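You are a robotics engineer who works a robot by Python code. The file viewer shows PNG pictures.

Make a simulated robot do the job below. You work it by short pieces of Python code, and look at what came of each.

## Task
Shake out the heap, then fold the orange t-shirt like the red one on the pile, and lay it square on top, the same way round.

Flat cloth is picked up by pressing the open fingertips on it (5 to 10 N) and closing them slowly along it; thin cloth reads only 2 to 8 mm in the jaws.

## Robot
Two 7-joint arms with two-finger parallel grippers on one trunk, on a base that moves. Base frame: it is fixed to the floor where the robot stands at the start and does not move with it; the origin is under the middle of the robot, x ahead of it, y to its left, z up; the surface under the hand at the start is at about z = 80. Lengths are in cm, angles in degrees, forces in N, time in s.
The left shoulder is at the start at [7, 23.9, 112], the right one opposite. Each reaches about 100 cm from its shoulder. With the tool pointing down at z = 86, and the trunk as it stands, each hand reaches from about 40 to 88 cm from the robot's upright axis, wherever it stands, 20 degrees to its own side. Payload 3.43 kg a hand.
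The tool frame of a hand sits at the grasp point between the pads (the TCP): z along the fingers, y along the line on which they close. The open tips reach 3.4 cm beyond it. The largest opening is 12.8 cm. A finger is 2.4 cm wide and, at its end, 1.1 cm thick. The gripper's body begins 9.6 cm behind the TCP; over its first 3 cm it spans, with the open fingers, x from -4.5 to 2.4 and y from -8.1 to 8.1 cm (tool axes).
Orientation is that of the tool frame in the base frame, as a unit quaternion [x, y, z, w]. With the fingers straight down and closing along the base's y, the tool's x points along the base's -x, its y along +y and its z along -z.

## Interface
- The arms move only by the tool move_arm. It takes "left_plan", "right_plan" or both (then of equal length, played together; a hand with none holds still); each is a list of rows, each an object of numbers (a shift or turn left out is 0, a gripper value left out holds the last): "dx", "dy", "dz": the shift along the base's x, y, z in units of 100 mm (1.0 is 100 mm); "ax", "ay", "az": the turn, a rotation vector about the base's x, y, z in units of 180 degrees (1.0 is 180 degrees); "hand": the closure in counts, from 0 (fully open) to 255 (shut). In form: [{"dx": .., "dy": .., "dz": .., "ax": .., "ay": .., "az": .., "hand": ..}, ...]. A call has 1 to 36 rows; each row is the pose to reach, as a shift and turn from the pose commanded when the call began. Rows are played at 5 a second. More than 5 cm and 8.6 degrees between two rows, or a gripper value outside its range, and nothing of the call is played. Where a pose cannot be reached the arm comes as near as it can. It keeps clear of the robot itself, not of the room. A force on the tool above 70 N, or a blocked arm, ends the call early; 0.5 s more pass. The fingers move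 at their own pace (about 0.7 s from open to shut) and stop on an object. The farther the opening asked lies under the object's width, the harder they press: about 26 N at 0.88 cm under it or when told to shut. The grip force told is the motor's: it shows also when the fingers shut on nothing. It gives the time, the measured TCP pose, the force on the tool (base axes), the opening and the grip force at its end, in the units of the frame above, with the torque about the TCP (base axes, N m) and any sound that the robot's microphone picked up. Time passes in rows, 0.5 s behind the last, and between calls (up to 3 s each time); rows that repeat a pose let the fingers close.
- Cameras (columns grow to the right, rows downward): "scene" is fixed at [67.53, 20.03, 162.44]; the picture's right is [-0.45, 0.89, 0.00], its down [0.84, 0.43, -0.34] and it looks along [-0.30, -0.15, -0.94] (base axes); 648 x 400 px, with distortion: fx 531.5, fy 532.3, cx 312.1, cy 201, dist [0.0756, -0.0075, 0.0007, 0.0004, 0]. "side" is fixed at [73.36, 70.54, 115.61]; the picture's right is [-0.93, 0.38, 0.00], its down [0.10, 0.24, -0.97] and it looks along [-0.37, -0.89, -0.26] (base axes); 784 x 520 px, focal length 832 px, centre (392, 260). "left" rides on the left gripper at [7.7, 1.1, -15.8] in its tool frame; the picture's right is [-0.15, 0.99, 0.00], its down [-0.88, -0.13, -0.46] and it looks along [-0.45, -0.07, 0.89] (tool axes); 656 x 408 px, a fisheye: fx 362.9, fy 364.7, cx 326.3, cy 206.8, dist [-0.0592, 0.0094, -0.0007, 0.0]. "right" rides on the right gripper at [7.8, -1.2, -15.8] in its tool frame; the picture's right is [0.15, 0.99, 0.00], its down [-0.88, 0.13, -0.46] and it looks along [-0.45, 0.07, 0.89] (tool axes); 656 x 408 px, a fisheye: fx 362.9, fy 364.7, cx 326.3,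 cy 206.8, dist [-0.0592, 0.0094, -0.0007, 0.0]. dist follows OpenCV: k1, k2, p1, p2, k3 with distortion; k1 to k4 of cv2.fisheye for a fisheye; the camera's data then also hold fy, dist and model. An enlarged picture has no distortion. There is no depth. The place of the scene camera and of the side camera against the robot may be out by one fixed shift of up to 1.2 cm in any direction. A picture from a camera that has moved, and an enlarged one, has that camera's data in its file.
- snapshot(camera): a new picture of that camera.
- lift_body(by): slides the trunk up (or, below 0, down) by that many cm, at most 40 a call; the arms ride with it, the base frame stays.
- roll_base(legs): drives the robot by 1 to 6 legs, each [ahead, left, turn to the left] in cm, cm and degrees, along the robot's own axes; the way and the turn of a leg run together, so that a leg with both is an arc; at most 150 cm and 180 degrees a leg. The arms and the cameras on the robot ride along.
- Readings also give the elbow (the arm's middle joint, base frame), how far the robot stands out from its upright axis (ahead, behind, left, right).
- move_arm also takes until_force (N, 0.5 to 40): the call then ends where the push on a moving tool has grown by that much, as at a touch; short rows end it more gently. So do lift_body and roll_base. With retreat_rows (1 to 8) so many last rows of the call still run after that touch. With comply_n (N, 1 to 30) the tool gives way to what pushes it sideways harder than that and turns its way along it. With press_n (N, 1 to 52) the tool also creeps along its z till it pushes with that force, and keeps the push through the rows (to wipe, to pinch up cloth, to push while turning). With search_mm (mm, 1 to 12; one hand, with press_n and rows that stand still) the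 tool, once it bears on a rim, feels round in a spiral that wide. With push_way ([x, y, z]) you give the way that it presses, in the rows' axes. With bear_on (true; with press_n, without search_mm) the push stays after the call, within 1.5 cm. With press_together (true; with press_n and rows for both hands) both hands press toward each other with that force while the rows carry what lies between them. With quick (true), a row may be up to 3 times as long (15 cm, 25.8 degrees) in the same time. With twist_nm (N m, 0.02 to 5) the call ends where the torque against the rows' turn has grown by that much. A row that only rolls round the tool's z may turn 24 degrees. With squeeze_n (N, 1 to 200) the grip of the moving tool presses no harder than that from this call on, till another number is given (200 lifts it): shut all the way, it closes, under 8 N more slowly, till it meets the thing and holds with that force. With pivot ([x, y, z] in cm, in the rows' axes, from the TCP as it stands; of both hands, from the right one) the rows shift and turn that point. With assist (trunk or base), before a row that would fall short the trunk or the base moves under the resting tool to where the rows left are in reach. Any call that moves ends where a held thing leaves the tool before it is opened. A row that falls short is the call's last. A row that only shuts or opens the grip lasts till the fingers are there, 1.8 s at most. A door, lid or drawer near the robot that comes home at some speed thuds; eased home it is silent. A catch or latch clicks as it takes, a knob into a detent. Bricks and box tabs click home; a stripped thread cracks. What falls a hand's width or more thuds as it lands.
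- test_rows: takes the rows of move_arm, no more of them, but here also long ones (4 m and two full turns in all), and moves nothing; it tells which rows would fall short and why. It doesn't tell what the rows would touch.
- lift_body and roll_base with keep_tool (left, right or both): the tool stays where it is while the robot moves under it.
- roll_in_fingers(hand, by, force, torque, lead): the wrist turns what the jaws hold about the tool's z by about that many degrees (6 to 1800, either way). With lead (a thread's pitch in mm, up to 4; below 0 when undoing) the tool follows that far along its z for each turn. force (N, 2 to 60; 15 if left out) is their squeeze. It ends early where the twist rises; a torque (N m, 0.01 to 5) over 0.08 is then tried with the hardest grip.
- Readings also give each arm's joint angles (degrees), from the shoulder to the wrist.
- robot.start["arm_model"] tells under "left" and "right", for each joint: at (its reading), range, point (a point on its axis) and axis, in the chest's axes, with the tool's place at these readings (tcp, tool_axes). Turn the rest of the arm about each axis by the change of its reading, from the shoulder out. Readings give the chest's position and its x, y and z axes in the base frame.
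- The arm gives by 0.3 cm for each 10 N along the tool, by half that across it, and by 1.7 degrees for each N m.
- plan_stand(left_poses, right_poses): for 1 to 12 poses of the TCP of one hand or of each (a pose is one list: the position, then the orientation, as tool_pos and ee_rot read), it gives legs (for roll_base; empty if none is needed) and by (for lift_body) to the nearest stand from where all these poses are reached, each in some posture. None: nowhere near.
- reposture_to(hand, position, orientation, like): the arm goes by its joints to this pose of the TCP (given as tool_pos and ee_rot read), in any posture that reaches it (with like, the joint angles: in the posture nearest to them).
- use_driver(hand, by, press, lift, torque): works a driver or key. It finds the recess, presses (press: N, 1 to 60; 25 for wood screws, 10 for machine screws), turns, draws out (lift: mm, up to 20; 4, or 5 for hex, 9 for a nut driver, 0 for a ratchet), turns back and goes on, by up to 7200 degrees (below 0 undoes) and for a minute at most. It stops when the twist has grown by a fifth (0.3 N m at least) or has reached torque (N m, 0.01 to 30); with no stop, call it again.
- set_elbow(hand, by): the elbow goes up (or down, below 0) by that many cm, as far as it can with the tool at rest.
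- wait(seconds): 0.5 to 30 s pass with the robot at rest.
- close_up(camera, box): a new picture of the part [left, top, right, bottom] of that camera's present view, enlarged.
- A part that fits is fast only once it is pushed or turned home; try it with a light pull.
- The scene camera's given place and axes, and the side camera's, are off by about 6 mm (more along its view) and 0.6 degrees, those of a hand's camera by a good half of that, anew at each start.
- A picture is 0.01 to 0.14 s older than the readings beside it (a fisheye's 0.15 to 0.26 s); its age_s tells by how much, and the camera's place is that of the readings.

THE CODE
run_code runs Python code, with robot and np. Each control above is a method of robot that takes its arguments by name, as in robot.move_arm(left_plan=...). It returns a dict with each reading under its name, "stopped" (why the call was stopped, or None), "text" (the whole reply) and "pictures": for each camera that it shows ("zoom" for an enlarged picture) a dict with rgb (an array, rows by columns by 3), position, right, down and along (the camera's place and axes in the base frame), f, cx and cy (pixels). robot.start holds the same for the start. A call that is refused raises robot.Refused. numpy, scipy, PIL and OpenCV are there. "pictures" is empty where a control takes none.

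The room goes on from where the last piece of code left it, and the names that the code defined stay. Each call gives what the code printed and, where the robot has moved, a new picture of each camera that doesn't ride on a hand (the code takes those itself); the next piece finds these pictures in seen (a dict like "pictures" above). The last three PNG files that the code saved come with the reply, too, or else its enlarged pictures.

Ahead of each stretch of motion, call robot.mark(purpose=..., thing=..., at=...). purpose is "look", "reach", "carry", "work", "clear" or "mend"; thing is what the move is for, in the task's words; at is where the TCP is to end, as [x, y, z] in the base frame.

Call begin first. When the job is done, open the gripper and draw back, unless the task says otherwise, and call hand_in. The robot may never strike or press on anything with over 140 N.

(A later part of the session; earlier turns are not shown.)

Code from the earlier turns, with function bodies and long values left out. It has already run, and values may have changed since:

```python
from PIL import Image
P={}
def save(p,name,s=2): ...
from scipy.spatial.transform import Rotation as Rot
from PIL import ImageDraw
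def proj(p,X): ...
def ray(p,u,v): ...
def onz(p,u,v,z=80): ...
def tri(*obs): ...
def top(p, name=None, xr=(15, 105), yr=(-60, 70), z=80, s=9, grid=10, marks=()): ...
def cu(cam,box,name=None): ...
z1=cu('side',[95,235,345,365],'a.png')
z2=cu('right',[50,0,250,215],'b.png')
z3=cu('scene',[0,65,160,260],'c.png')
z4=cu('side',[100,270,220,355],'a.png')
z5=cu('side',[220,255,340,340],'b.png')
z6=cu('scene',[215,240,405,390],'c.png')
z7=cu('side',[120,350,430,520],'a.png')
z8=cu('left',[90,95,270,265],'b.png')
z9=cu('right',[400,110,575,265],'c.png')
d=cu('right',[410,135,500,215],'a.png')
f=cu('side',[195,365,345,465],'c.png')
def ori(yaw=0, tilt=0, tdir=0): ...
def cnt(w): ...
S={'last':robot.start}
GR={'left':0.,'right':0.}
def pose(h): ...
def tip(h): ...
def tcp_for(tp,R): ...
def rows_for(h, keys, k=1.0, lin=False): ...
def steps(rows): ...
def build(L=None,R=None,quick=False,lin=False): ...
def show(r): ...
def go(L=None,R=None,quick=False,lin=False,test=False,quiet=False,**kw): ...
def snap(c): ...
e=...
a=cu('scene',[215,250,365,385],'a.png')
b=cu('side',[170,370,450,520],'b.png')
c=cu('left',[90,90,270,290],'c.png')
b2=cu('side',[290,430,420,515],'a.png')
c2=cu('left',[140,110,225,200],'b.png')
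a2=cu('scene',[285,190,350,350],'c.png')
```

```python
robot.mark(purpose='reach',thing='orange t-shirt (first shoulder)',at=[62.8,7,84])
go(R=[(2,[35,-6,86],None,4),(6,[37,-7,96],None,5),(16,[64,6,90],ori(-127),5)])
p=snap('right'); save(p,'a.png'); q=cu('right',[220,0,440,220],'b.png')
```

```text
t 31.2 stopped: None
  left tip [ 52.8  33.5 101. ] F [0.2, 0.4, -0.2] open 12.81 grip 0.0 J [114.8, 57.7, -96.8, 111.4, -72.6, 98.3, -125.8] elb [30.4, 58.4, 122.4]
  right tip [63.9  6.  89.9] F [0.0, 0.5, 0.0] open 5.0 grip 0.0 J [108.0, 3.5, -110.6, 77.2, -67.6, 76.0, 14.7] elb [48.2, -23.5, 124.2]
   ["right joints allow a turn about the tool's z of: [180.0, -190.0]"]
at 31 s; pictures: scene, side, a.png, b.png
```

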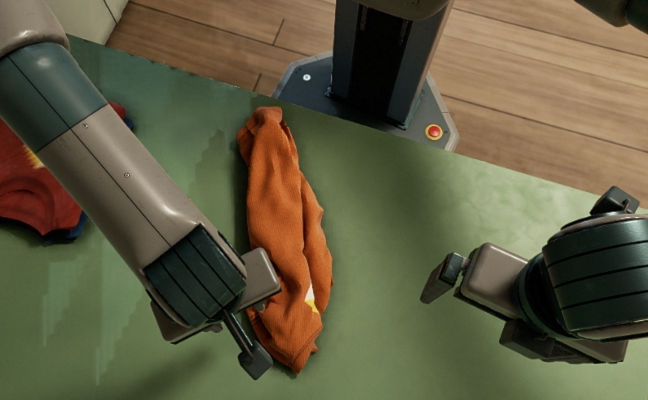

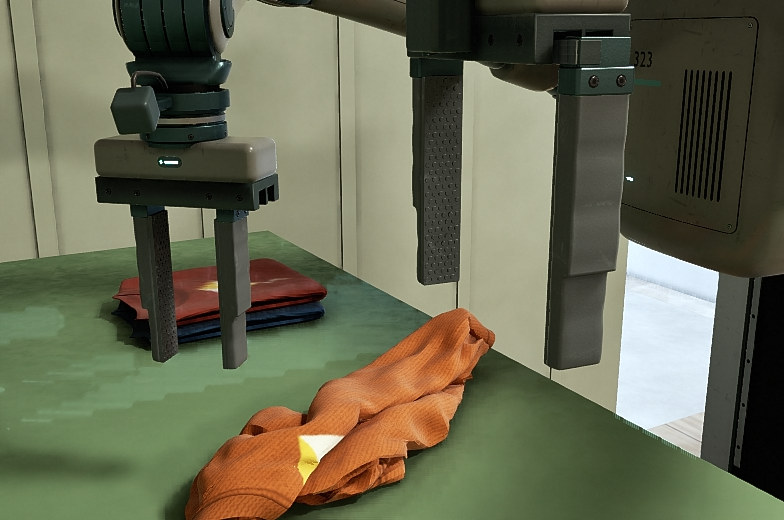

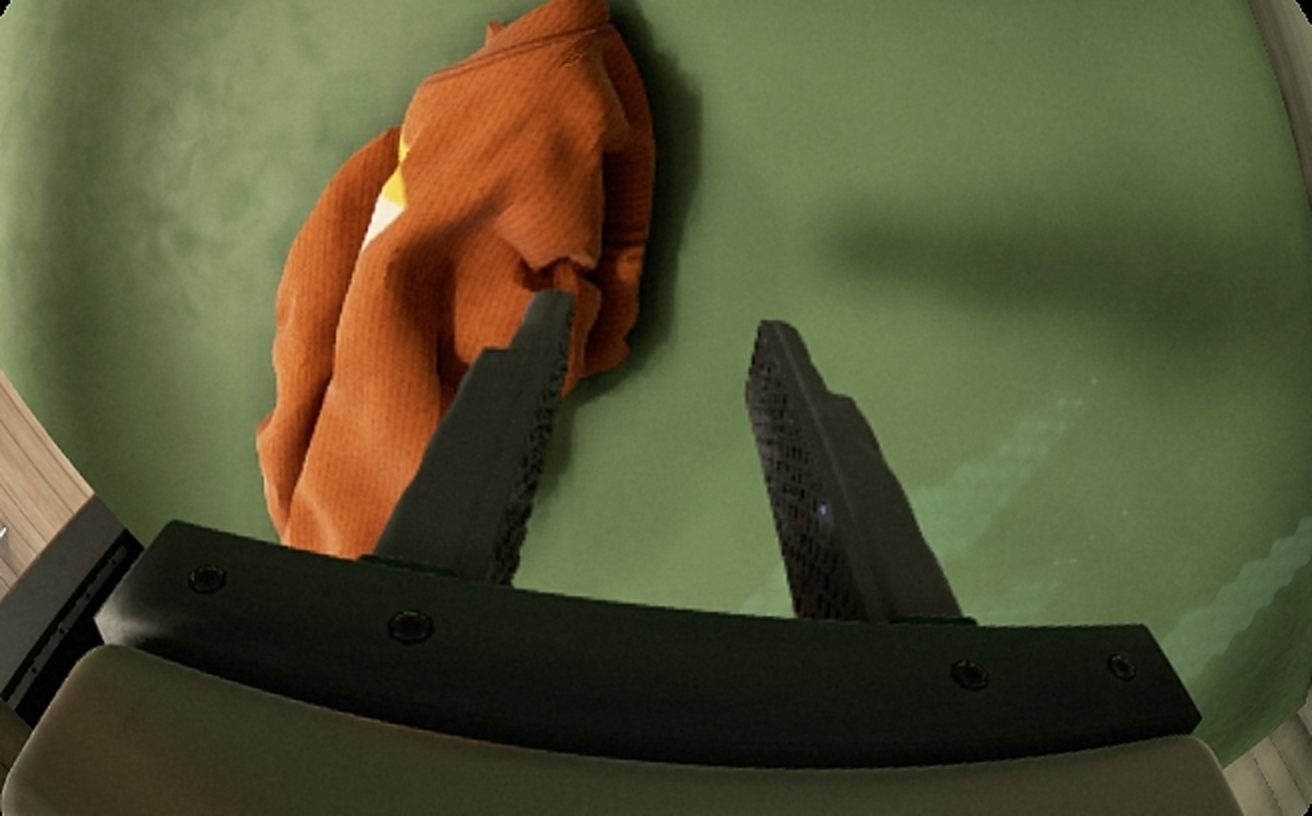

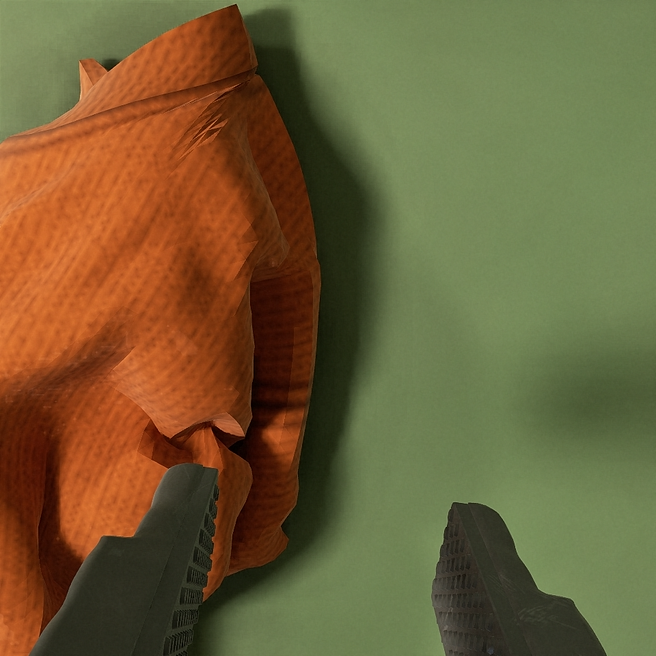

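```python
for z in(80.5,82,83.5): print(z,onz(q,308,403,z).round(1),onz(a,208,213,z).round(1),'bulge',onz(q,250,400,z).round(1), 'edge up',onz(q,319,270,z).round(1),'dn',onz(q,296,500,z).round(1))
print(tri((q,238,5),(a,348,365),(c,492,485)))
print(tri((q,245,435),(a,232,178),(b,195,283)))
```

```text
80.5 [64.2  6.9 80.5] [62.5  7.1 80.5] bulge [62.6  7.9 80.5] edge up [66.4 10.2 80.5] dn [62.3  4.2 80.5]
82 [64.4  7.2 82. ] [62.6  7.4 82. ] bulge [62.9  8.1 82. ] edge up [66.5 10.4 82. ] dn [62.6  4.7 82. ]
83.5 [64.6  7.5 83.5] [62.7  7.6 83.5] bulge [63.1  8.4 83.5] edge up [66.5 10.5 83.5] dn [62.8  5.2 83.5]
(array([66.85, 16.97, 82.65]), [0.82, 1.01, 0.33])
(array([61.51,  7.75, 83.88]), [1.06, 0.82, 0.27])
at 31 s; pictures: none, as the robot has not moved
```

```python
def corners(h):
    p,R=pose(h); w=S['last'][h+'_opening']/2
    return np.array([p+R.apply([sx*1.2,sy*(w+t),3.4]) for sy in(-1,1) for t in(0,1.1) for sx in(-1,1)])
def overlay(p,pts,name,s=1):
    I=Image.fromarray(p['rgb']); I=I.resize((I.width*s,I.height*s),Image.LANCZOS); D=ImageDraw.Draw(I)
    for u,v in proj(p,np.array(pts,float)):
        u=(u+.5)*s;v=(v+.5)*s; D.ellipse([u-2,v-2,u+2,v+2],fill=(0,255,255))
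    I.save(name)
pts=np.r_[corners('left'),corners('right')]
k1=cu('scene',[395,245,485,315]);overlay(k1,pts,'a.png')
k2=cu('side',[130,230,630,400]);overlay(k2,pts,'b.png',2)
k3=cu('right',[240,110,440,240]);overlay(k3,pts,'c.png')
```

```text
at 31 s; pictures: a.png, b.png, c.png
```

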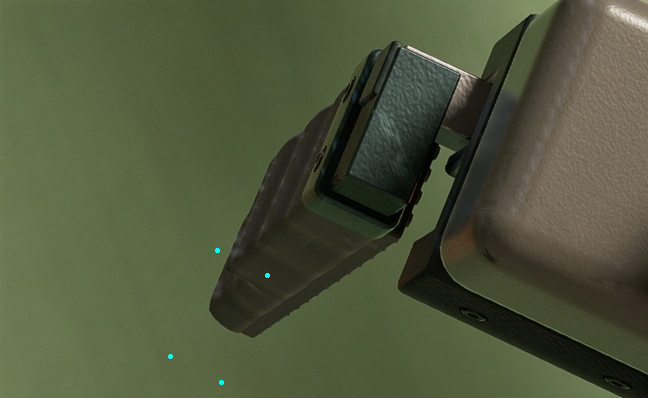

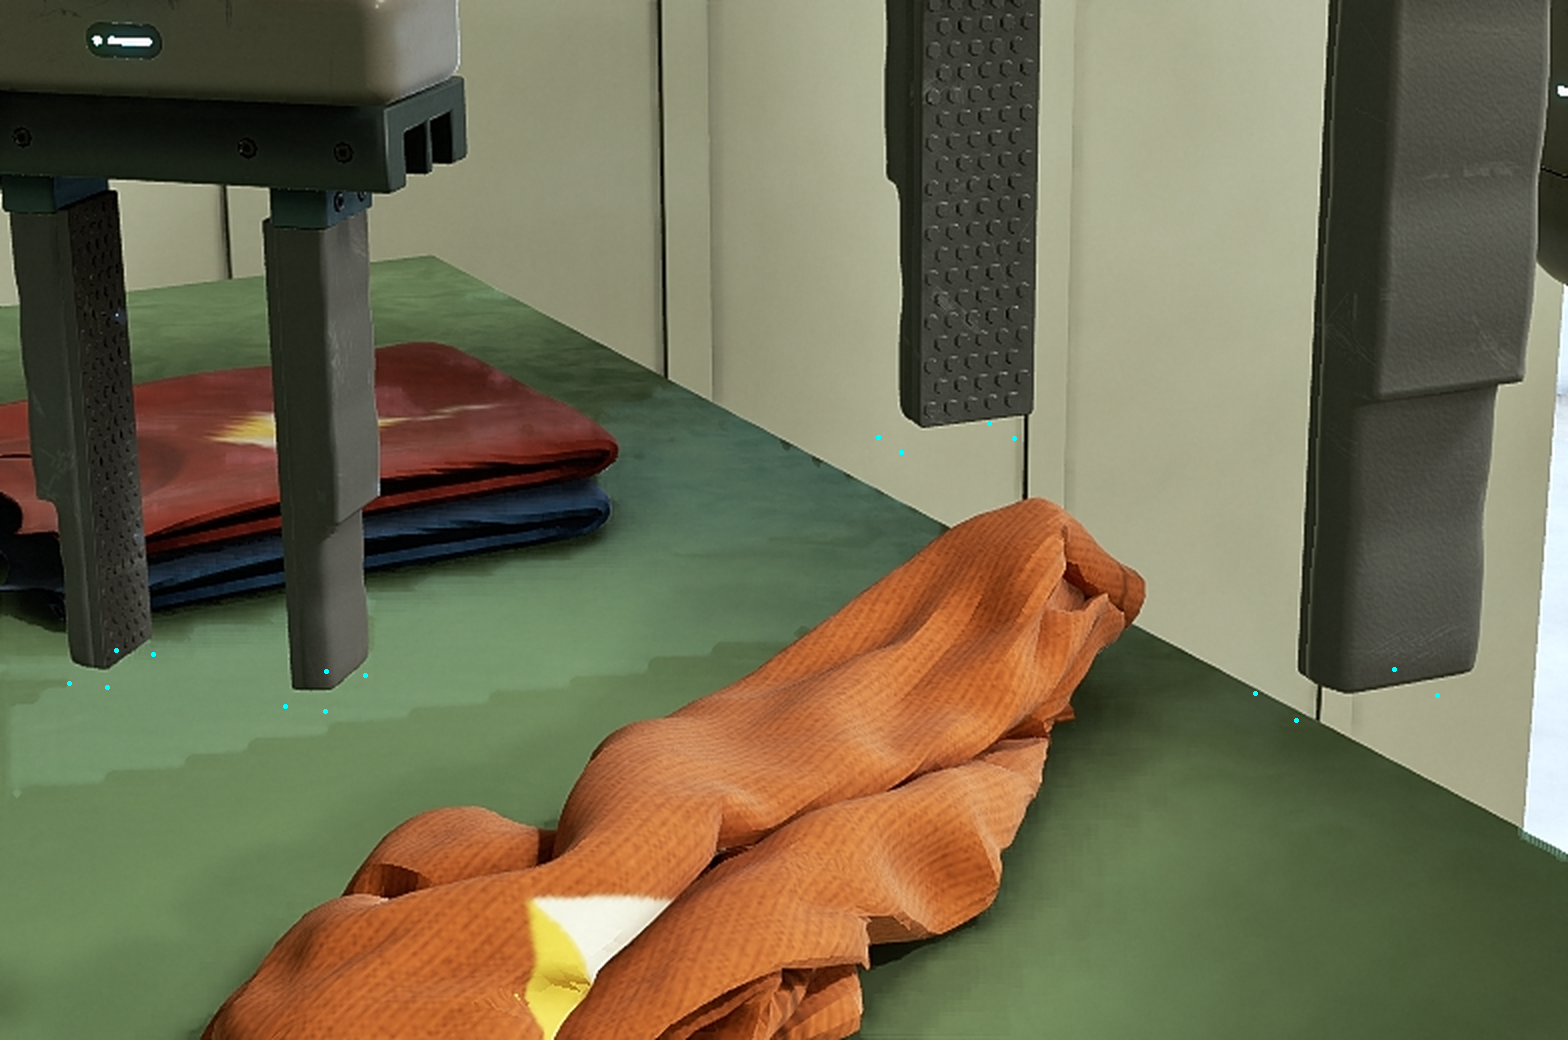

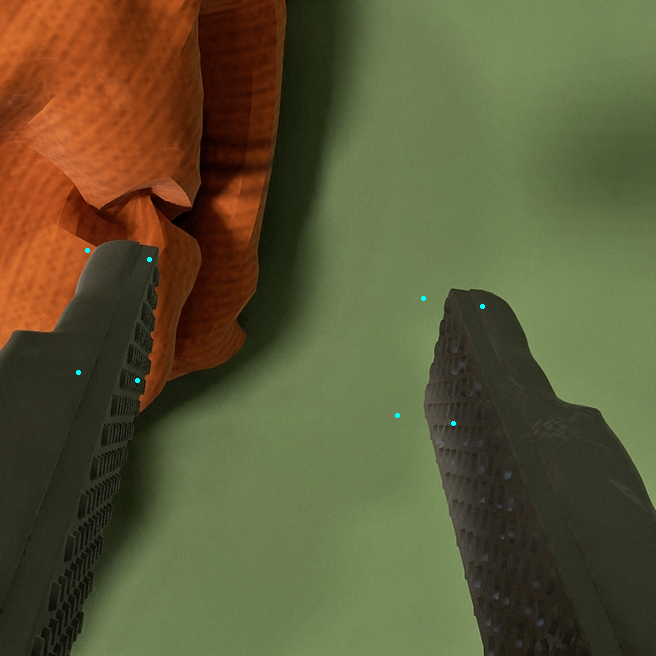

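```python
from scipy.optimize import least_squares
RL0=Rot.from_quat(robot.start['left_ee_rot']);RR0=Rot.from_quat(robot.start['right_ee_rot'])
def tag(p,cam,R=None): p['cam']=cam;p['Rt']=R if R is not None else Rot.identity();p['raw']={k:np.array(p[k],float) for k in('position','right','down','along')};return p
for p_ in(z1,z4,z5,z7,f,b,b2,k2,P['side']):tag(p_,'side')
for p_ in(z3,z6,a,a2,k1,P['scene']):tag(p_,'scene')
for p_ in(z8,e,c,c2,P['left']):tag(p_,'left',RL0)
for p_ in(z2,z9,d,P['right']):tag(p_,'right',RR0)
for p_ in(q,k3,p):tag(p_,'right',pose('right')[1])
CAL={k:np.zeros(6) for k in('scene','side','left','right')}
def fix(p,cal=None):
    v=(cal or CAL)[p['cam']]; o=dict(p); r=p['raw']; W=Rot.from_rotvec(p['Rt'].apply(np.radians(v[3:])))
    o['position']=r['position']+p['Rt'].apply(v[:3])
    for k in('right','down','along'):o[k]=W.apply(r[k])
    return o
def near(pic,uv,s=1):
    pr=(proj(pic,pts)+.5)*s; return pts[np.argmin(np.linalg.norm(pr-uv,axis=1))]
KN=[]
for pic,s,lst in[(k1,1,[((209,312),(170,356)),((254,337),(221,382))]),
 (k2,2,[((921,427),(901,452)),((1031,412),(1014,438)),((1343,694),(1296,720)),((1300,672),(1255,693)),((1476,671),(1437,695)),((72,663),(69,683)),((106,668),(107,687)),((151,638),(153,654)),((290,688),(285,706)),((333,689),(325,711)),((368,657),(365,675))]),
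 (k3,1,[((158,247),(149,259)),((451,290),(423,298)),((426,405),(397,415))])]:
    for o,pr in lst: KN.append((pic,np.array(o)/s-.5+.5/s,near(pic,np.array(pr),s)))
MT=[[(z4,240,303),(z3,130,345)],[(z4,100,167),(z2,382,600),(z3,3,306)],[(z4,455,323),(z3,188,333)],[(z4,160,68),(z2,303,575)],
 [(z1,510,207),(z2,376,327),(z3,168,122)],[(z6,252,36),(z9,220,220),(z8,120,283),(z7,545,220)],[(z6,538,188),(z8,598,188)],
 [(q,238,5),(a,348,365),(c,492,487)],[(a,366,151),(c,305,358),(b,359,284)],[(b2,505,350),(c2,245,226)],[(b2,692,255),(c2,152,65)],[(q,82,60),(a,405,295)],
 [(z2,412,470),(z3,115,211),(z1,320,226)]]
names=list(CAL)
def fit():
    X0=[tri(*m)[0] for m in MT]
    def res(x):
        cal={n:x[6*i:6*i+6] for i,n in enumerate(names)};r=[]
        for n in names:
            sg=(0.8,0.5) if n in('scene','side') else (0.25,0.3); r+=list(cal[n][:3]/sg[0])+list(cal[n][3:]/sg[1])
        def rr(pic,u,v,X,sg):
            o,dd=ray(fix(pic,cal),u,v); w=X-o; return list((w-dd*(w@dd))/sg)
        for pic,uv,X in KN: r+=rr(pic,uv[0],uv[1],X,0.15)
        for j,m in enumerate(MT):
            for pic,u,v in m: r+=rr(pic,u,v,x[24+3*j:27+3*j],0.15)
        return np.array(r)
    s=least_squares(res,np.r_[np.zeros(24),np.ravel(X0)],loss='soft_l1')
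    for i,n in enumerate(names): CAL[n]=s.x[6*i:6*i+6];print(n,CAL[n].round(2))
    for m in MT: print(tri(*[(fix(p_),u,v) for p_,u,v in m]))
fit()
def snap(cm):
    p=robot.snapshot(camera=cm)['pictures'][cm]; return fix(tag(p,cm,pose(cm)[1] if cm in('left','right') else None))
def cu(cm,box,name=None):
    p=robot.close_up(camera=cm,box=[int(v) for v in box])['pictures']['zoom']
    if name: Image.fromarray(p['rgb']).save(name)
    return fix(tag(p,cm,pose(cm)[1] if cm in('left','right') else None))
for z in(80.5,82): print(z,onz(fix(q),308,403,z).round(1),onz(fix(a),208,213,z).round(1),'bulge',onz(fix(q),250,400,84).round(1))
```

```text
Traceback (most recent call last):
  File "code23", line 7, in <module>
    for p_ in(z8,e,c,c2,P['left']):tag(p_,'left',RL0)
                                   ~~~^^^^^^^^^^^^^^^
  File "code23", line 4, in tag
    def tag(p,cam,R=None): p['cam']=cam;p['Rt']=R if R is not None else Rot.identity();p['raw']={k:np.array(p[k],float) for k in('position','right','down','along')};return p
                           ~^^^^^^^
TypeError: list indices must be integers or slices, not str
at 31 s; pictures: none, as the robot has not moved
```

```python
for p_ in(z8,c,c2,P['left']):tag(p_,'left',RL0)
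for p_ in(z2,z9,P['right']):tag(p_,'right',RR0)
for p_ in(q,k3,p):tag(p_,'right',pose('right')[1])
CAL={k:np.zeros(6) for k in('scene','side','left','right')}
def fix(p,cal=None):
    v=(cal or CAL)[p['cam']]; o=dict(p); r=p['raw']; W=Rot.from_rotvec(p['Rt'].apply(np.radians(v[3:])))
    o['position']=r['position']+p['Rt'].apply(v[:3])
    for k in('right','down','along'):o[k]=W.apply(r[k])
    return o
def near(pic,uv,s=1):
    pr=(proj(pic,pts)+.5)*s; return pts[np.argmin(np.linalg.norm(pr-uv,axis=1))]
KN=[]
for pic,s,lst in[(k1,1,[((209,312),(170,356)),((254,337),(221,382))]),
 (k2,2,[((921,427),(901,452)),((1031,412),(1014,438)),((1343,694),(1296,720)),((1300,672),(1255,693)),((1476,671),(1437,695)),((72,663),(69,683)),((106,668),(107,687)),((151,638),(153,654)),((290,688),(285,706)),((333,689),(325,711)),((368,657),(365,675))]),
 (k3,1,[((158,247),(149,259)),((451,290),(423,298)),((426,405),(397,415))])]:
    for o,pr in lst: KN.append((pic,np.array(o)/s-.5+.5/s,near(pic,np.array(pr),s)))
MT=[[(z4,240,303),(z3,130,345)],[(z4,100,167),(z2,382,600),(z3,3,306)],[(z4,455,323),(z3,188,333)],[(z4,160,68),(z2,303,575)],
 [(z1,510,207),(z2,376,327),(z3,168,122)],[(z6,252,36),(z9,220,220),(z8,120,283),(z7,545,220)],[(z6,538,188),(z8,598,188)],
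 [(q,238,5),(a,348,365),(c,492,487)],[(a,366,151),(c,305,358),(b,359,284)],[(b2,505,350),(c2,245,226)],[(b2,692,255),(c2,152,65)],[(q,82,60),(a,405,295)],
 [(z2,412,470),(z3,115,211),(z1,320,226)]]
names=list(CAL)
def fit():
    X0=[tri(*m)[0] for m in MT]
    def res(x):
        cal={n:x[6*i:6*i+6] for i,n in enumerate(names)};r=[]
        for n in names:
            sg=(0.8,0.5) if n in('scene','side') else (0.25,0.3); r+=list(cal[n][:3]/sg[0])+list(cal[n][3:]/sg[1])
        def rr(pic,u,v,X,sg):
            o,dd=ray(fix(pic,cal),u,v); w=X-o; return list((w-dd*(w@dd))/sg)
        for pic,uv,X in KN: r+=rr(pic,uv[0],uv[1],X,0.15)
        for j,m in enumerate(MT):
            for pic,u,v in m: r+=rr(pic,u,v,x[24+3*j:27+3*j],0.15)
        return np.array(r)
    s=least_squares(res,np.r_[np.zeros(24),np.ravel(X0)],loss='soft_l1',max_nfev=40)
    for i,n in enumerate(names): CAL[n]=s.x[6*i:6*i+6];print(n,CAL[n].round(2))
    for m in MT: print(tri(*[(fix(p_),u,v) for p_,u,v in m]))
fit()
def snap(cm):
    p=robot.snapshot(camera=cm)['pictures'][cm]; return fix(tag(p,cm,pose(cm)[1] if cm in('left','right') else None))
def cu(cm,box,name=None):
    p=robot.close_up(camera=cm,box=[int(v) for v in box])['pictures']['zoom']
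    if name: Image.fromarray(p['rgb']).save(name)
    return fix(tag(p,cm,pose(cm)[1] if cm in('left','right') else None))
for z in(80.5,82): print(z,onz(fix(q),308,403,z).round(1),onz(fix(a),208,213,z).round(1),'bulge',onz(fix(q),250,400,84).round(1))
```

```text
scene [ 0.47 -0.43 -0.11  0.08 -0.54 -0.5 ]
side [ 0.   -0.99 -0.63  0.18 -0.07 -0.04]
left [ 0.21 -0.04  0.07  0.04  0.3   0.06]
right [-0.4  -0.3   0.43  0.04 -0.02  0.04]
(array([ 66.18, -27.44,  82.92]), [0.01, 0.01])
(array([ 67.98, -38.08,  82.78]), [0.04, 0.07, 0.04])
(array([ 63.06, -23.84,  83.23]), [0.41, 0.41])
(array([ 66.38, -42.8 ,  83.48]), [0.08, 0.08])
(array([ 49.52, -35.65,  83.22]), [0.11, 0.05, 0.07])
(array([52.96,  7.14, 84.83]), [0.07, 0.03, 0.13, 0.09])
(array([52.83, 24.97, 80.62]), [0.03, 0.03])
(array([67.11, 16.68, 81.78]), [0.03, 0.1, 0.09])
(array([57.96, 12.98, 85.49]), [0.1, 0.15, 0.08])
(array([52.4 , 14.27, 80.5 ]), [0.11, 0.11])
(array([49.39, 13.78, 80.92]), [0.02, 0.02])
(array([62.9 , 17.65, 81.24]), [0.06, 0.06])
(array([ 57.77, -34.43,  83.66]), [0.09, 0.05, 0.04])
80.5 [63.7  6.9 80.5] [63.6  6.9 80.5] bulge [62.8  8.4 84. ]
82 [63.9  7.2 82. ] [63.7  7.1 82. ] bulge [62.8  8.4 84. ]
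at 31 s; pictures: none, as the robot has not moved
```

```python
go(R=[(5,[65.4,5.7,83.4],None,None)],quiet=True)
go(R=[(4,[64.0,6.8,81.2],None,None),(8,[63.9,6.9,79.2],None,None)],until_force=4)
q=cu('right',[220,80,440,280],'a.png')
```

```text
t 35.1 stopped: stopped in row 8 (right hand): the force on the tool changed by as much as was asked; the commanded pose now lies on the row's line, as far along as the tool got
  left tip [ 52.8  33.6 100.9] F [0.2, 0.1, 0.0] open 12.81 grip 0.0 J [114.7, 57.7, -96.8, 111.3, -72.6, 98.3, -125.9] elb [30.4, 58.4, 122.4]
  right tip [64.   6.9 80.4] F [0.2, -0.9, 2.7] open 5.0 grip 0.1 J [100.2, 1.5, -114.0, 75.9, -73.4, 69.9, 16.1] elb [49.5, -22.1, 118.3]
   ["right joints allow a turn about the tool's z of: [170.0, -190.0]", "stopped in row 8 (right hand): the force on the tool changed by as much as was asked; the commanded pose now lies on the row's line, as far along as the tool got"]
at 35 s; pictures: scene, side, a.png
```

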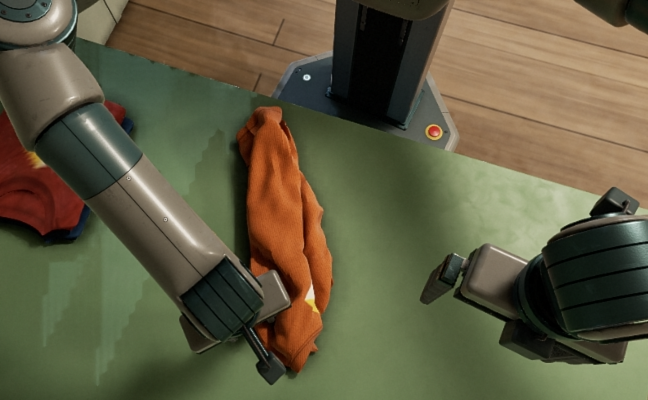

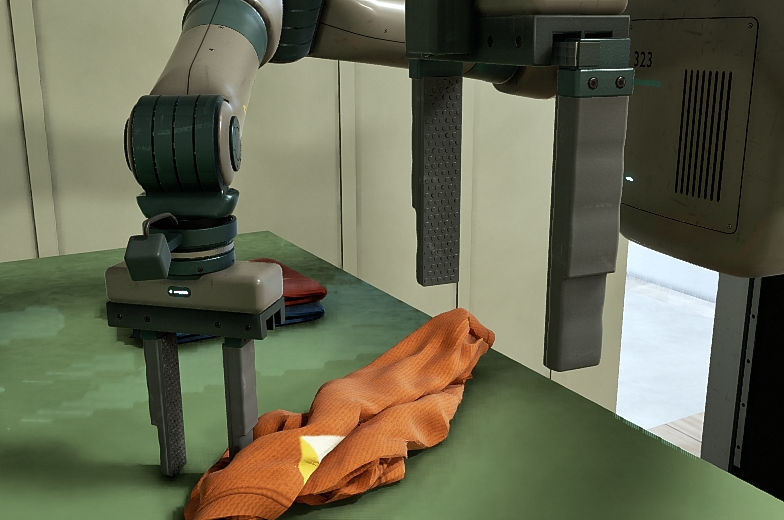

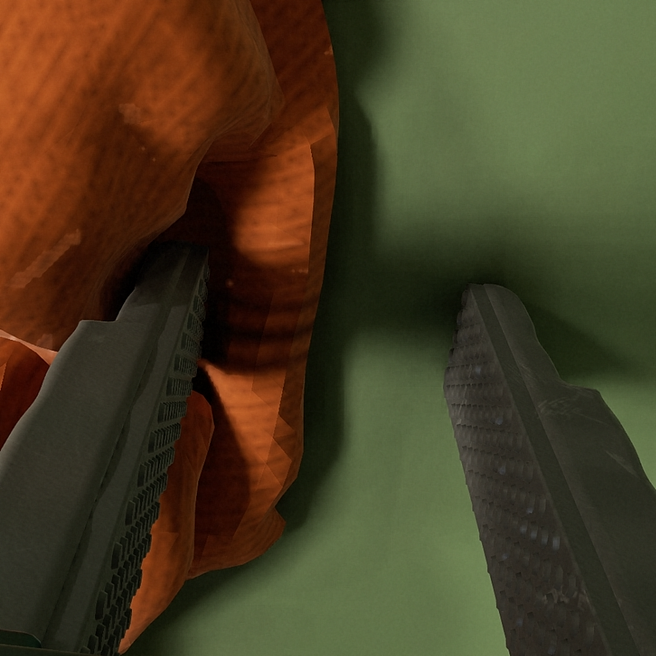

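```python
def pinch(hs,n=8,press=6):
    kw={}
    for h in hs:
        kw[h+'_plan']=[dict(hand=int(round(v))) for v in list(np.linspace(GR[h],255,n+1)[1:])+[255]]; GR[h]=255
    r=robot.move_arm(press_n=press,**kw); S['last']=r; show(r); return r
pinch(['right'])
q=cu('right',[220,80,440,280],'a.png')
```

```text
t 42.3 stopped: None
  left tip [ 52.8  33.6 101. ] F [0.3, 0.1, 0.3] open 12.81 grip 0.1 J [114.7, 57.7, -96.8, 111.3, -72.6, 98.3, -125.9] elb [30.4, 58.4, 122.4]
  right tip [64.   6.9 80.4] F [-1.7, 0.4, 5.2] open 0.73 grip 3.2 J [100.1, 1.7, -113.9, 76.2, -73.7, 69.7, 16.3] elb [49.5, -22.2, 118.3]
   ["right joints allow a turn about the tool's z of: [170.0, -190.0]"]
at 42 s; pictures: scene, side, a.png
```

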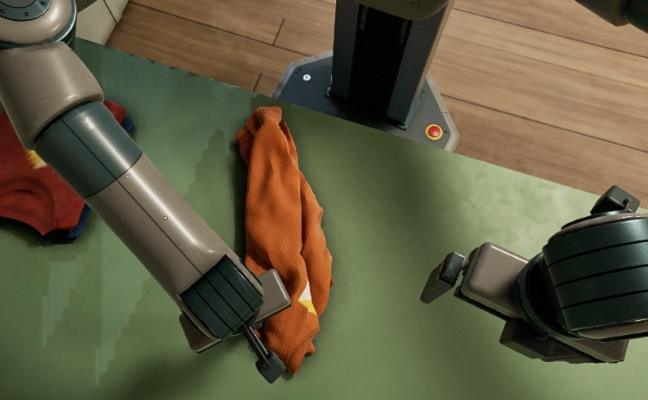

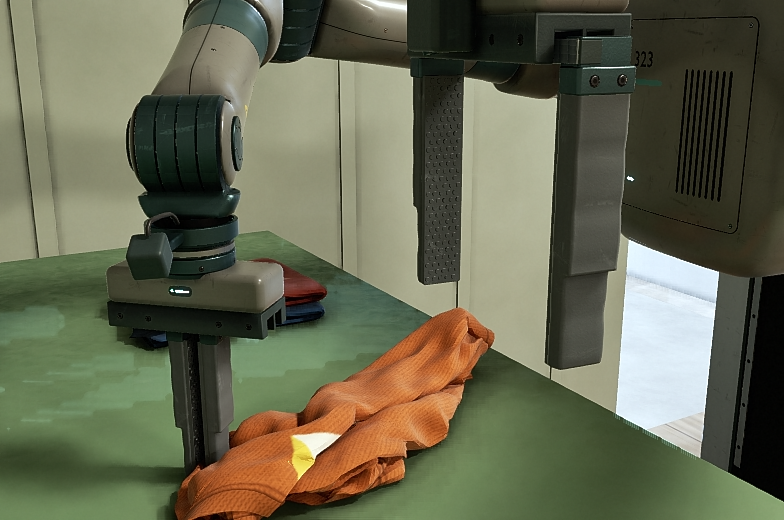

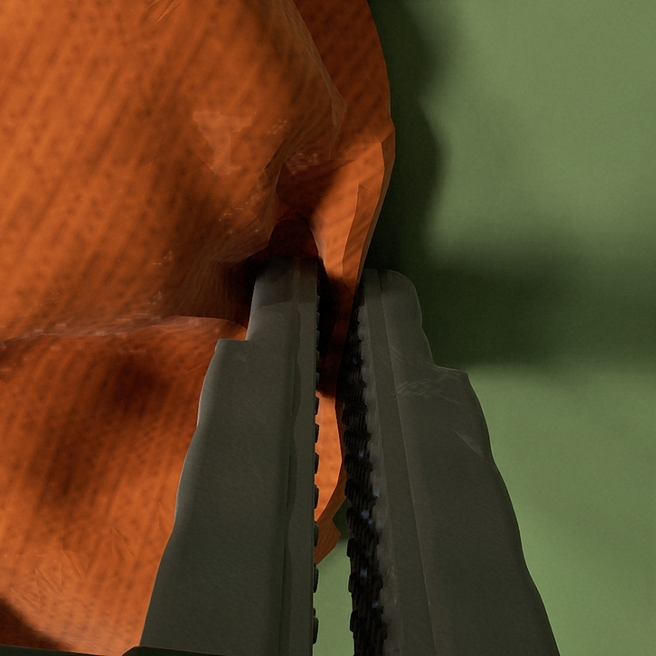

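```python
KR=[(5,[63,5,92],None,None),(20,[55,-3,131],ori(-90,10,60),None)]
KL=[(20,[50,30,108],ori(90,80,-85),6)]
t=go(L=KL,R=KR,test=True)
```

```text
20 rows: every row is in reach
at 42 s; pictures: scene, side
```

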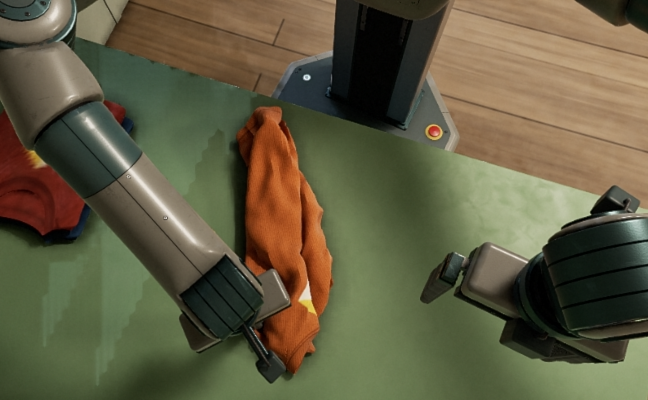

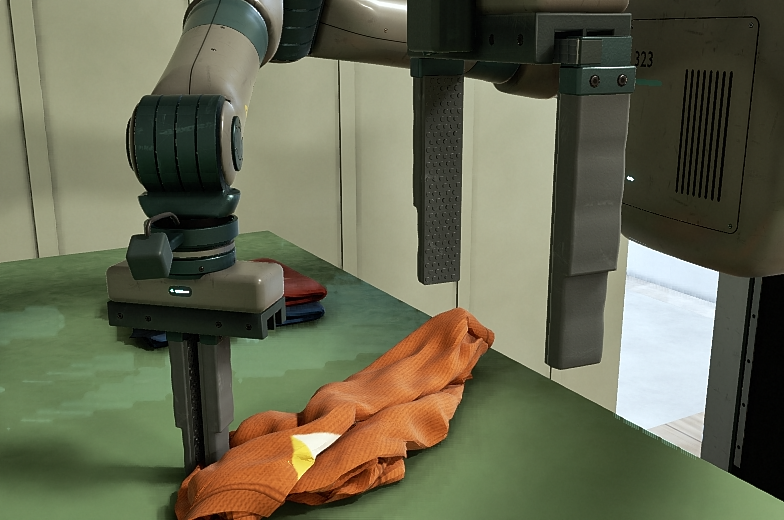

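```python
robot.mark(purpose='work',thing='orange t-shirt (lift it by one shoulder, other hand comes to the second)',at=[55,-3,134])
go(L=KL,R=KR)
pl=snap('left');save(pl,'a.png')
```

```text
t 47.6 stopped: None
  left tip [ 49.9  29.9 108.1] F [4.8, 1.9, -1.8] open 6.09 grip 0.1 J [97.5, 83.7, -96.4, 106.3, -10.8, 63.2, -89.2] elb [14.9, 66.2, 112.7]
  right tip [ 55.   -3.  130.7] F [0.5, 0.1, -1.6] open 0.35 grip 25.6 J [133.9, 16.2, -87.5, 71.2, -53.1, 105.6, -25.3] elb [37.2, -32.8, 141.3]
   ["left joints allow a turn about the tool's z of: [80.0, -270.0]", "right joints allow a turn about the tool's z of: [230.0, -150.0]"]
at 48 s; pictures: scene, side, a.png
```

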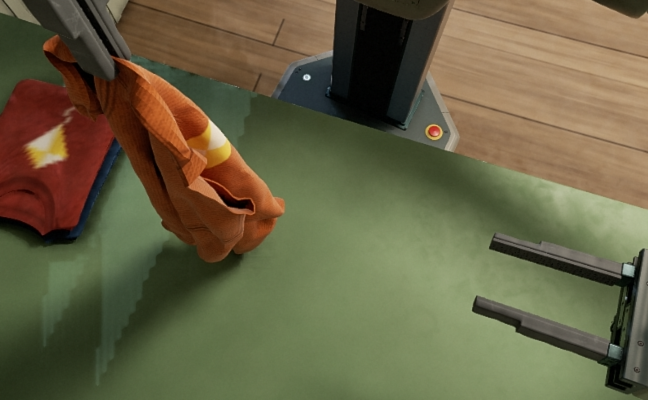

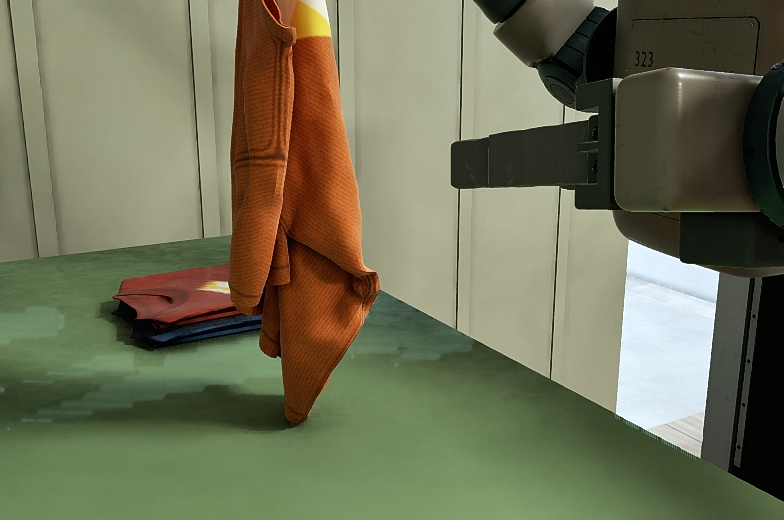

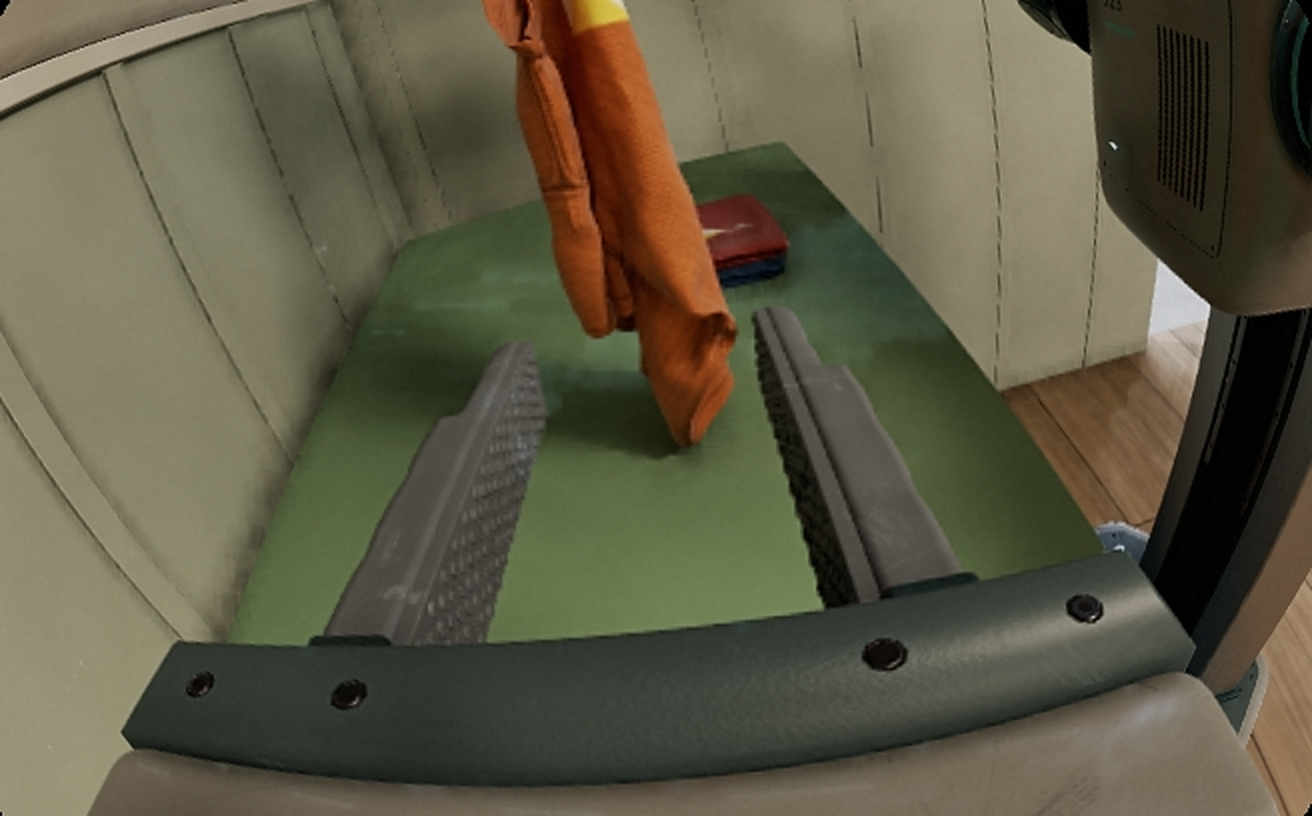

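```python
a=cu('side',[180,0,380,320],'a.png'); b=cu('left',[215,0,375,180],'b.png'); c=cu('scene',[130,110,300,275],'c.png')
```

```text
at 50 s; pictures: a.png, b.png, c.png
```

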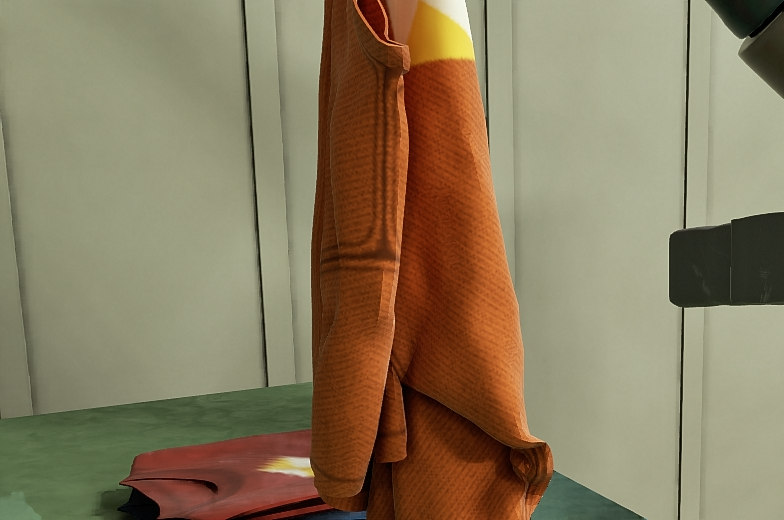

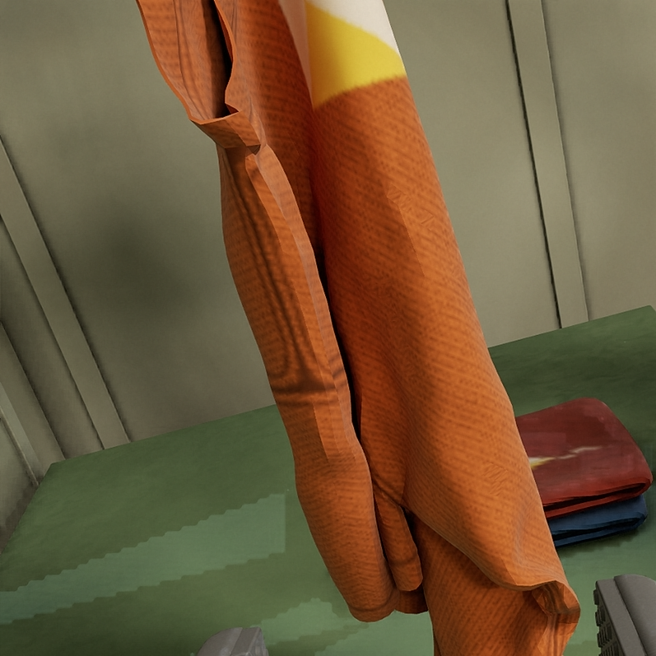

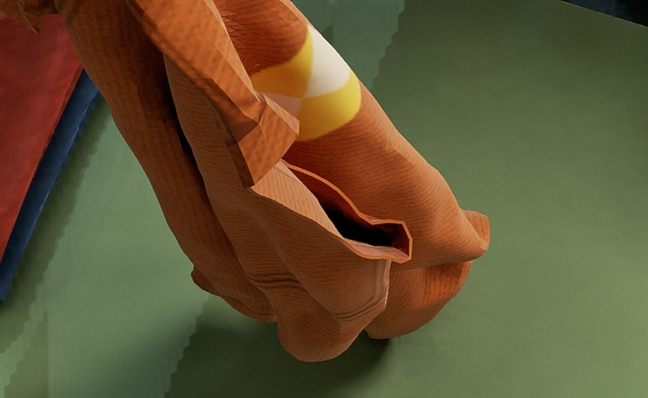

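```python
print('edge at armhole',tri((a,396,265),(b,337,392),(c,384,308)))
print('stitch corner',tri((a,380,258),(b,300,385),(c,374,302)))
print('collar root',tri((a,398,72),(b,248,148),(c,389,263)))
print('armhole far',tri((a,325,262),(b,272,392),(c,248,280)), tri((a,325,262),(c,248,280)))
for u,v in[(340,316),(300,285),(270,280),(248,280)]:
    print([onz(c,u,v,z).round(1) for z in(106.5,105)])
print('chest ridge',tri((a,473,60),(b,405,76),(c,360,95)))
top(c,'a.png',xr=(42,68),yr=(-12,18),z=106.5,s=28,grid=2)
```

```text
edge at armhole (array([ 56.68,   5.16, 105.23]), [0.25, 0.57, 0.79])
stitch corner (array([ 57.42,   4.96, 105.78]), [0.3, 0.21, 0.13])
collar root (array([ 56.74,   6.8 , 114.44]), [0.28, 0.51, 0.75])
armhole far (array([ 59.33,  -0.66, 104.62]), [0.64, 1.03, 0.59]) (array([ 58.8 ,  -1.17, 104.65]), [0.22, 0.22])
[array([ 58.9,   4. , 106.5]), array([ 58.7,   3.6, 105. ])]
[array([ 58.5,   1.7, 106.5]), array([ 58.2,   1.2, 105. ])]
[array([ 58.9,   0.4, 106.5]), array([ 58.6,  -0.2, 105. ])]
[array([ 59.3,  -0.5, 106.5]), array([ 59.1,  -1.1, 105. ])]
chest ridge (array([ 51.39,   2.42, 114.91]), [0.04, 0.44, 0.47])
at 50 s; pictures: a.png
```

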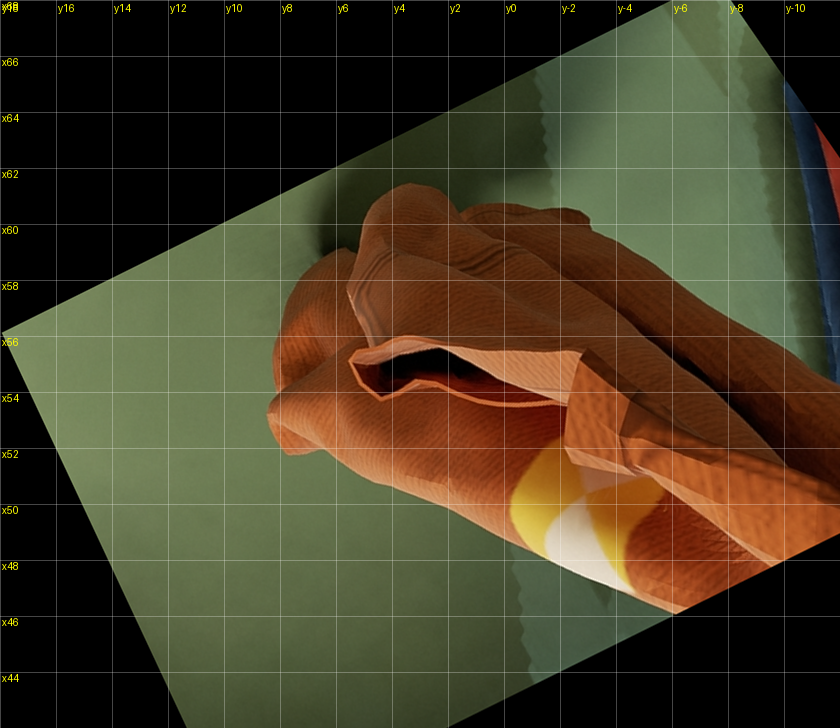

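```python
robot.mark(purpose='reach',thing='orange t-shirt (second shoulder)',at=[57.3,6,105.6])
RLg=ori(98,88,-82)
go(L=[(9,[56.6,9.5,105.6],RLg,5)])
b=cu('left',[220,40,440,260],'a.png'); c=cu('scene',[170,150,370,300],'b.png')
```

```text
t 51.8 stopped: None
  left tip [ 56.6   9.4 105.6] F [4.7, 2.9, -2.6] open 5.11 grip 0.1 J [87.3, 62.7, -94.9, 114.9, 2.4, 29.7, -98.7] elb [29.5, 60.5, 110.7]
  right tip [ 55.   -3.  130.7] F [0.4, -0.2, -1.2] open 0.35 grip 26.0 J [133.9, 16.1, -87.4, 71.2, -53.1, 105.6, -25.2] elb [37.2, -32.7, 141.3]
   ["left joints allow a turn about the tool's z of: [130.0, -310.0]"]
at 52 s; pictures: scene, side, a.png, b.png
```

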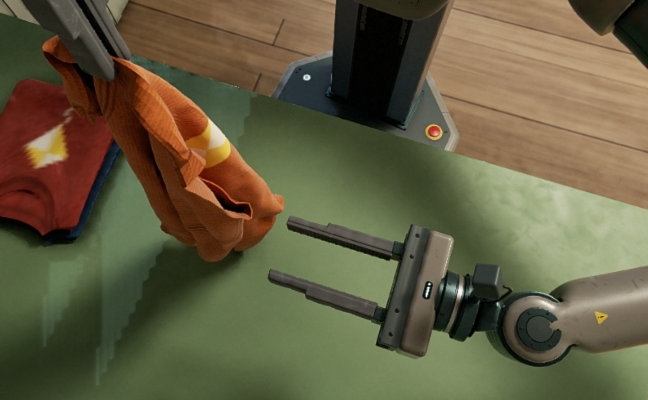

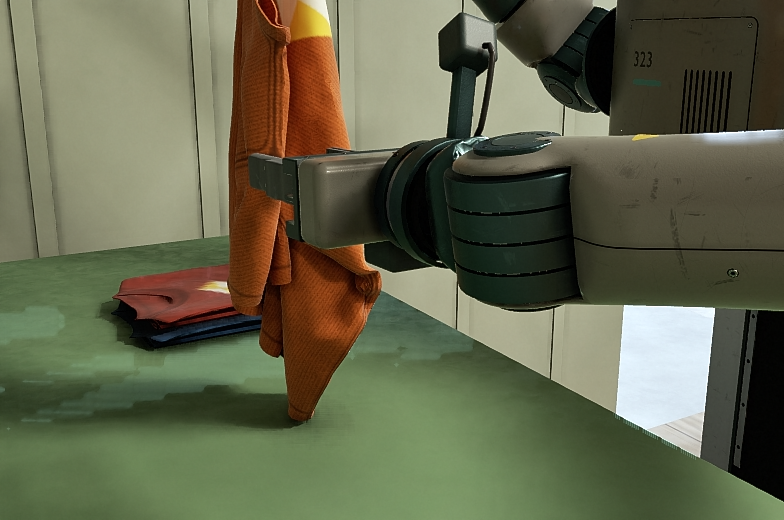

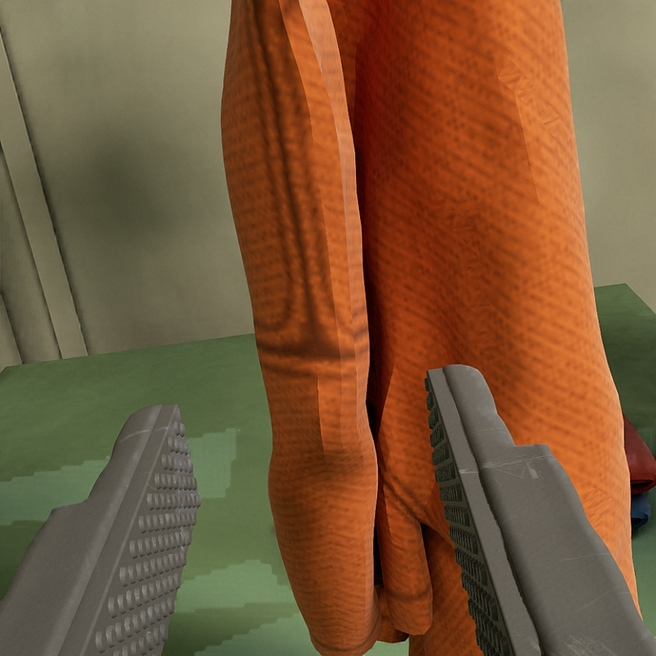

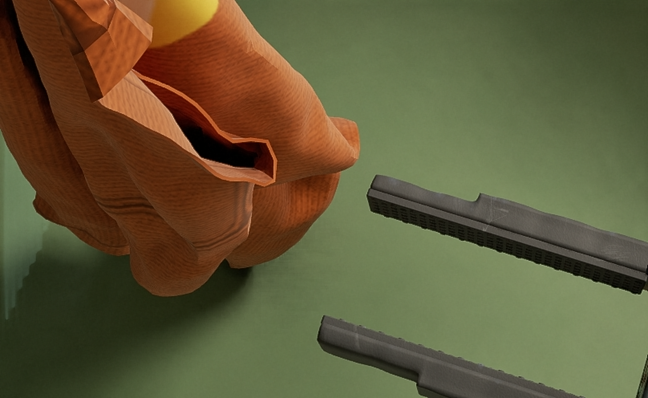

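```python
E,er=tri((b,357,358),(c,247,236)); print(E,er)
go(L=[(5,[58.0,2.6,105.6],None,4.6),(9,None,None,0),(11,None,None,0)])
b=cu('left',[220,40,440,260],'a.png')
```

```text
[ 56.96   5.34 105.5 ] [0.65, 0.65]
t 55.0 stopped: None
  left tip [ 58.    2.6 105.6] F [5.0, 2.8, -2.4] open 0.24 grip 25.9 J [86.3, 54.4, -93.8, 114.8, 3.6, 21.5, -99.4] elb [34.5, 56.9, 110.1]
  right tip [ 55.   -3.  130.7] F [0.4, 0.1, -1.2] open 0.35 grip 25.6 J [133.9, 16.1, -87.4, 71.2, -53.1, 105.6, -25.2] elb [37.2, -32.7, 141.3]
   ["left joints allow a turn about the tool's z of: [130.0, -320.0]"]
at 55 s; pictures: scene, side, a.png
```

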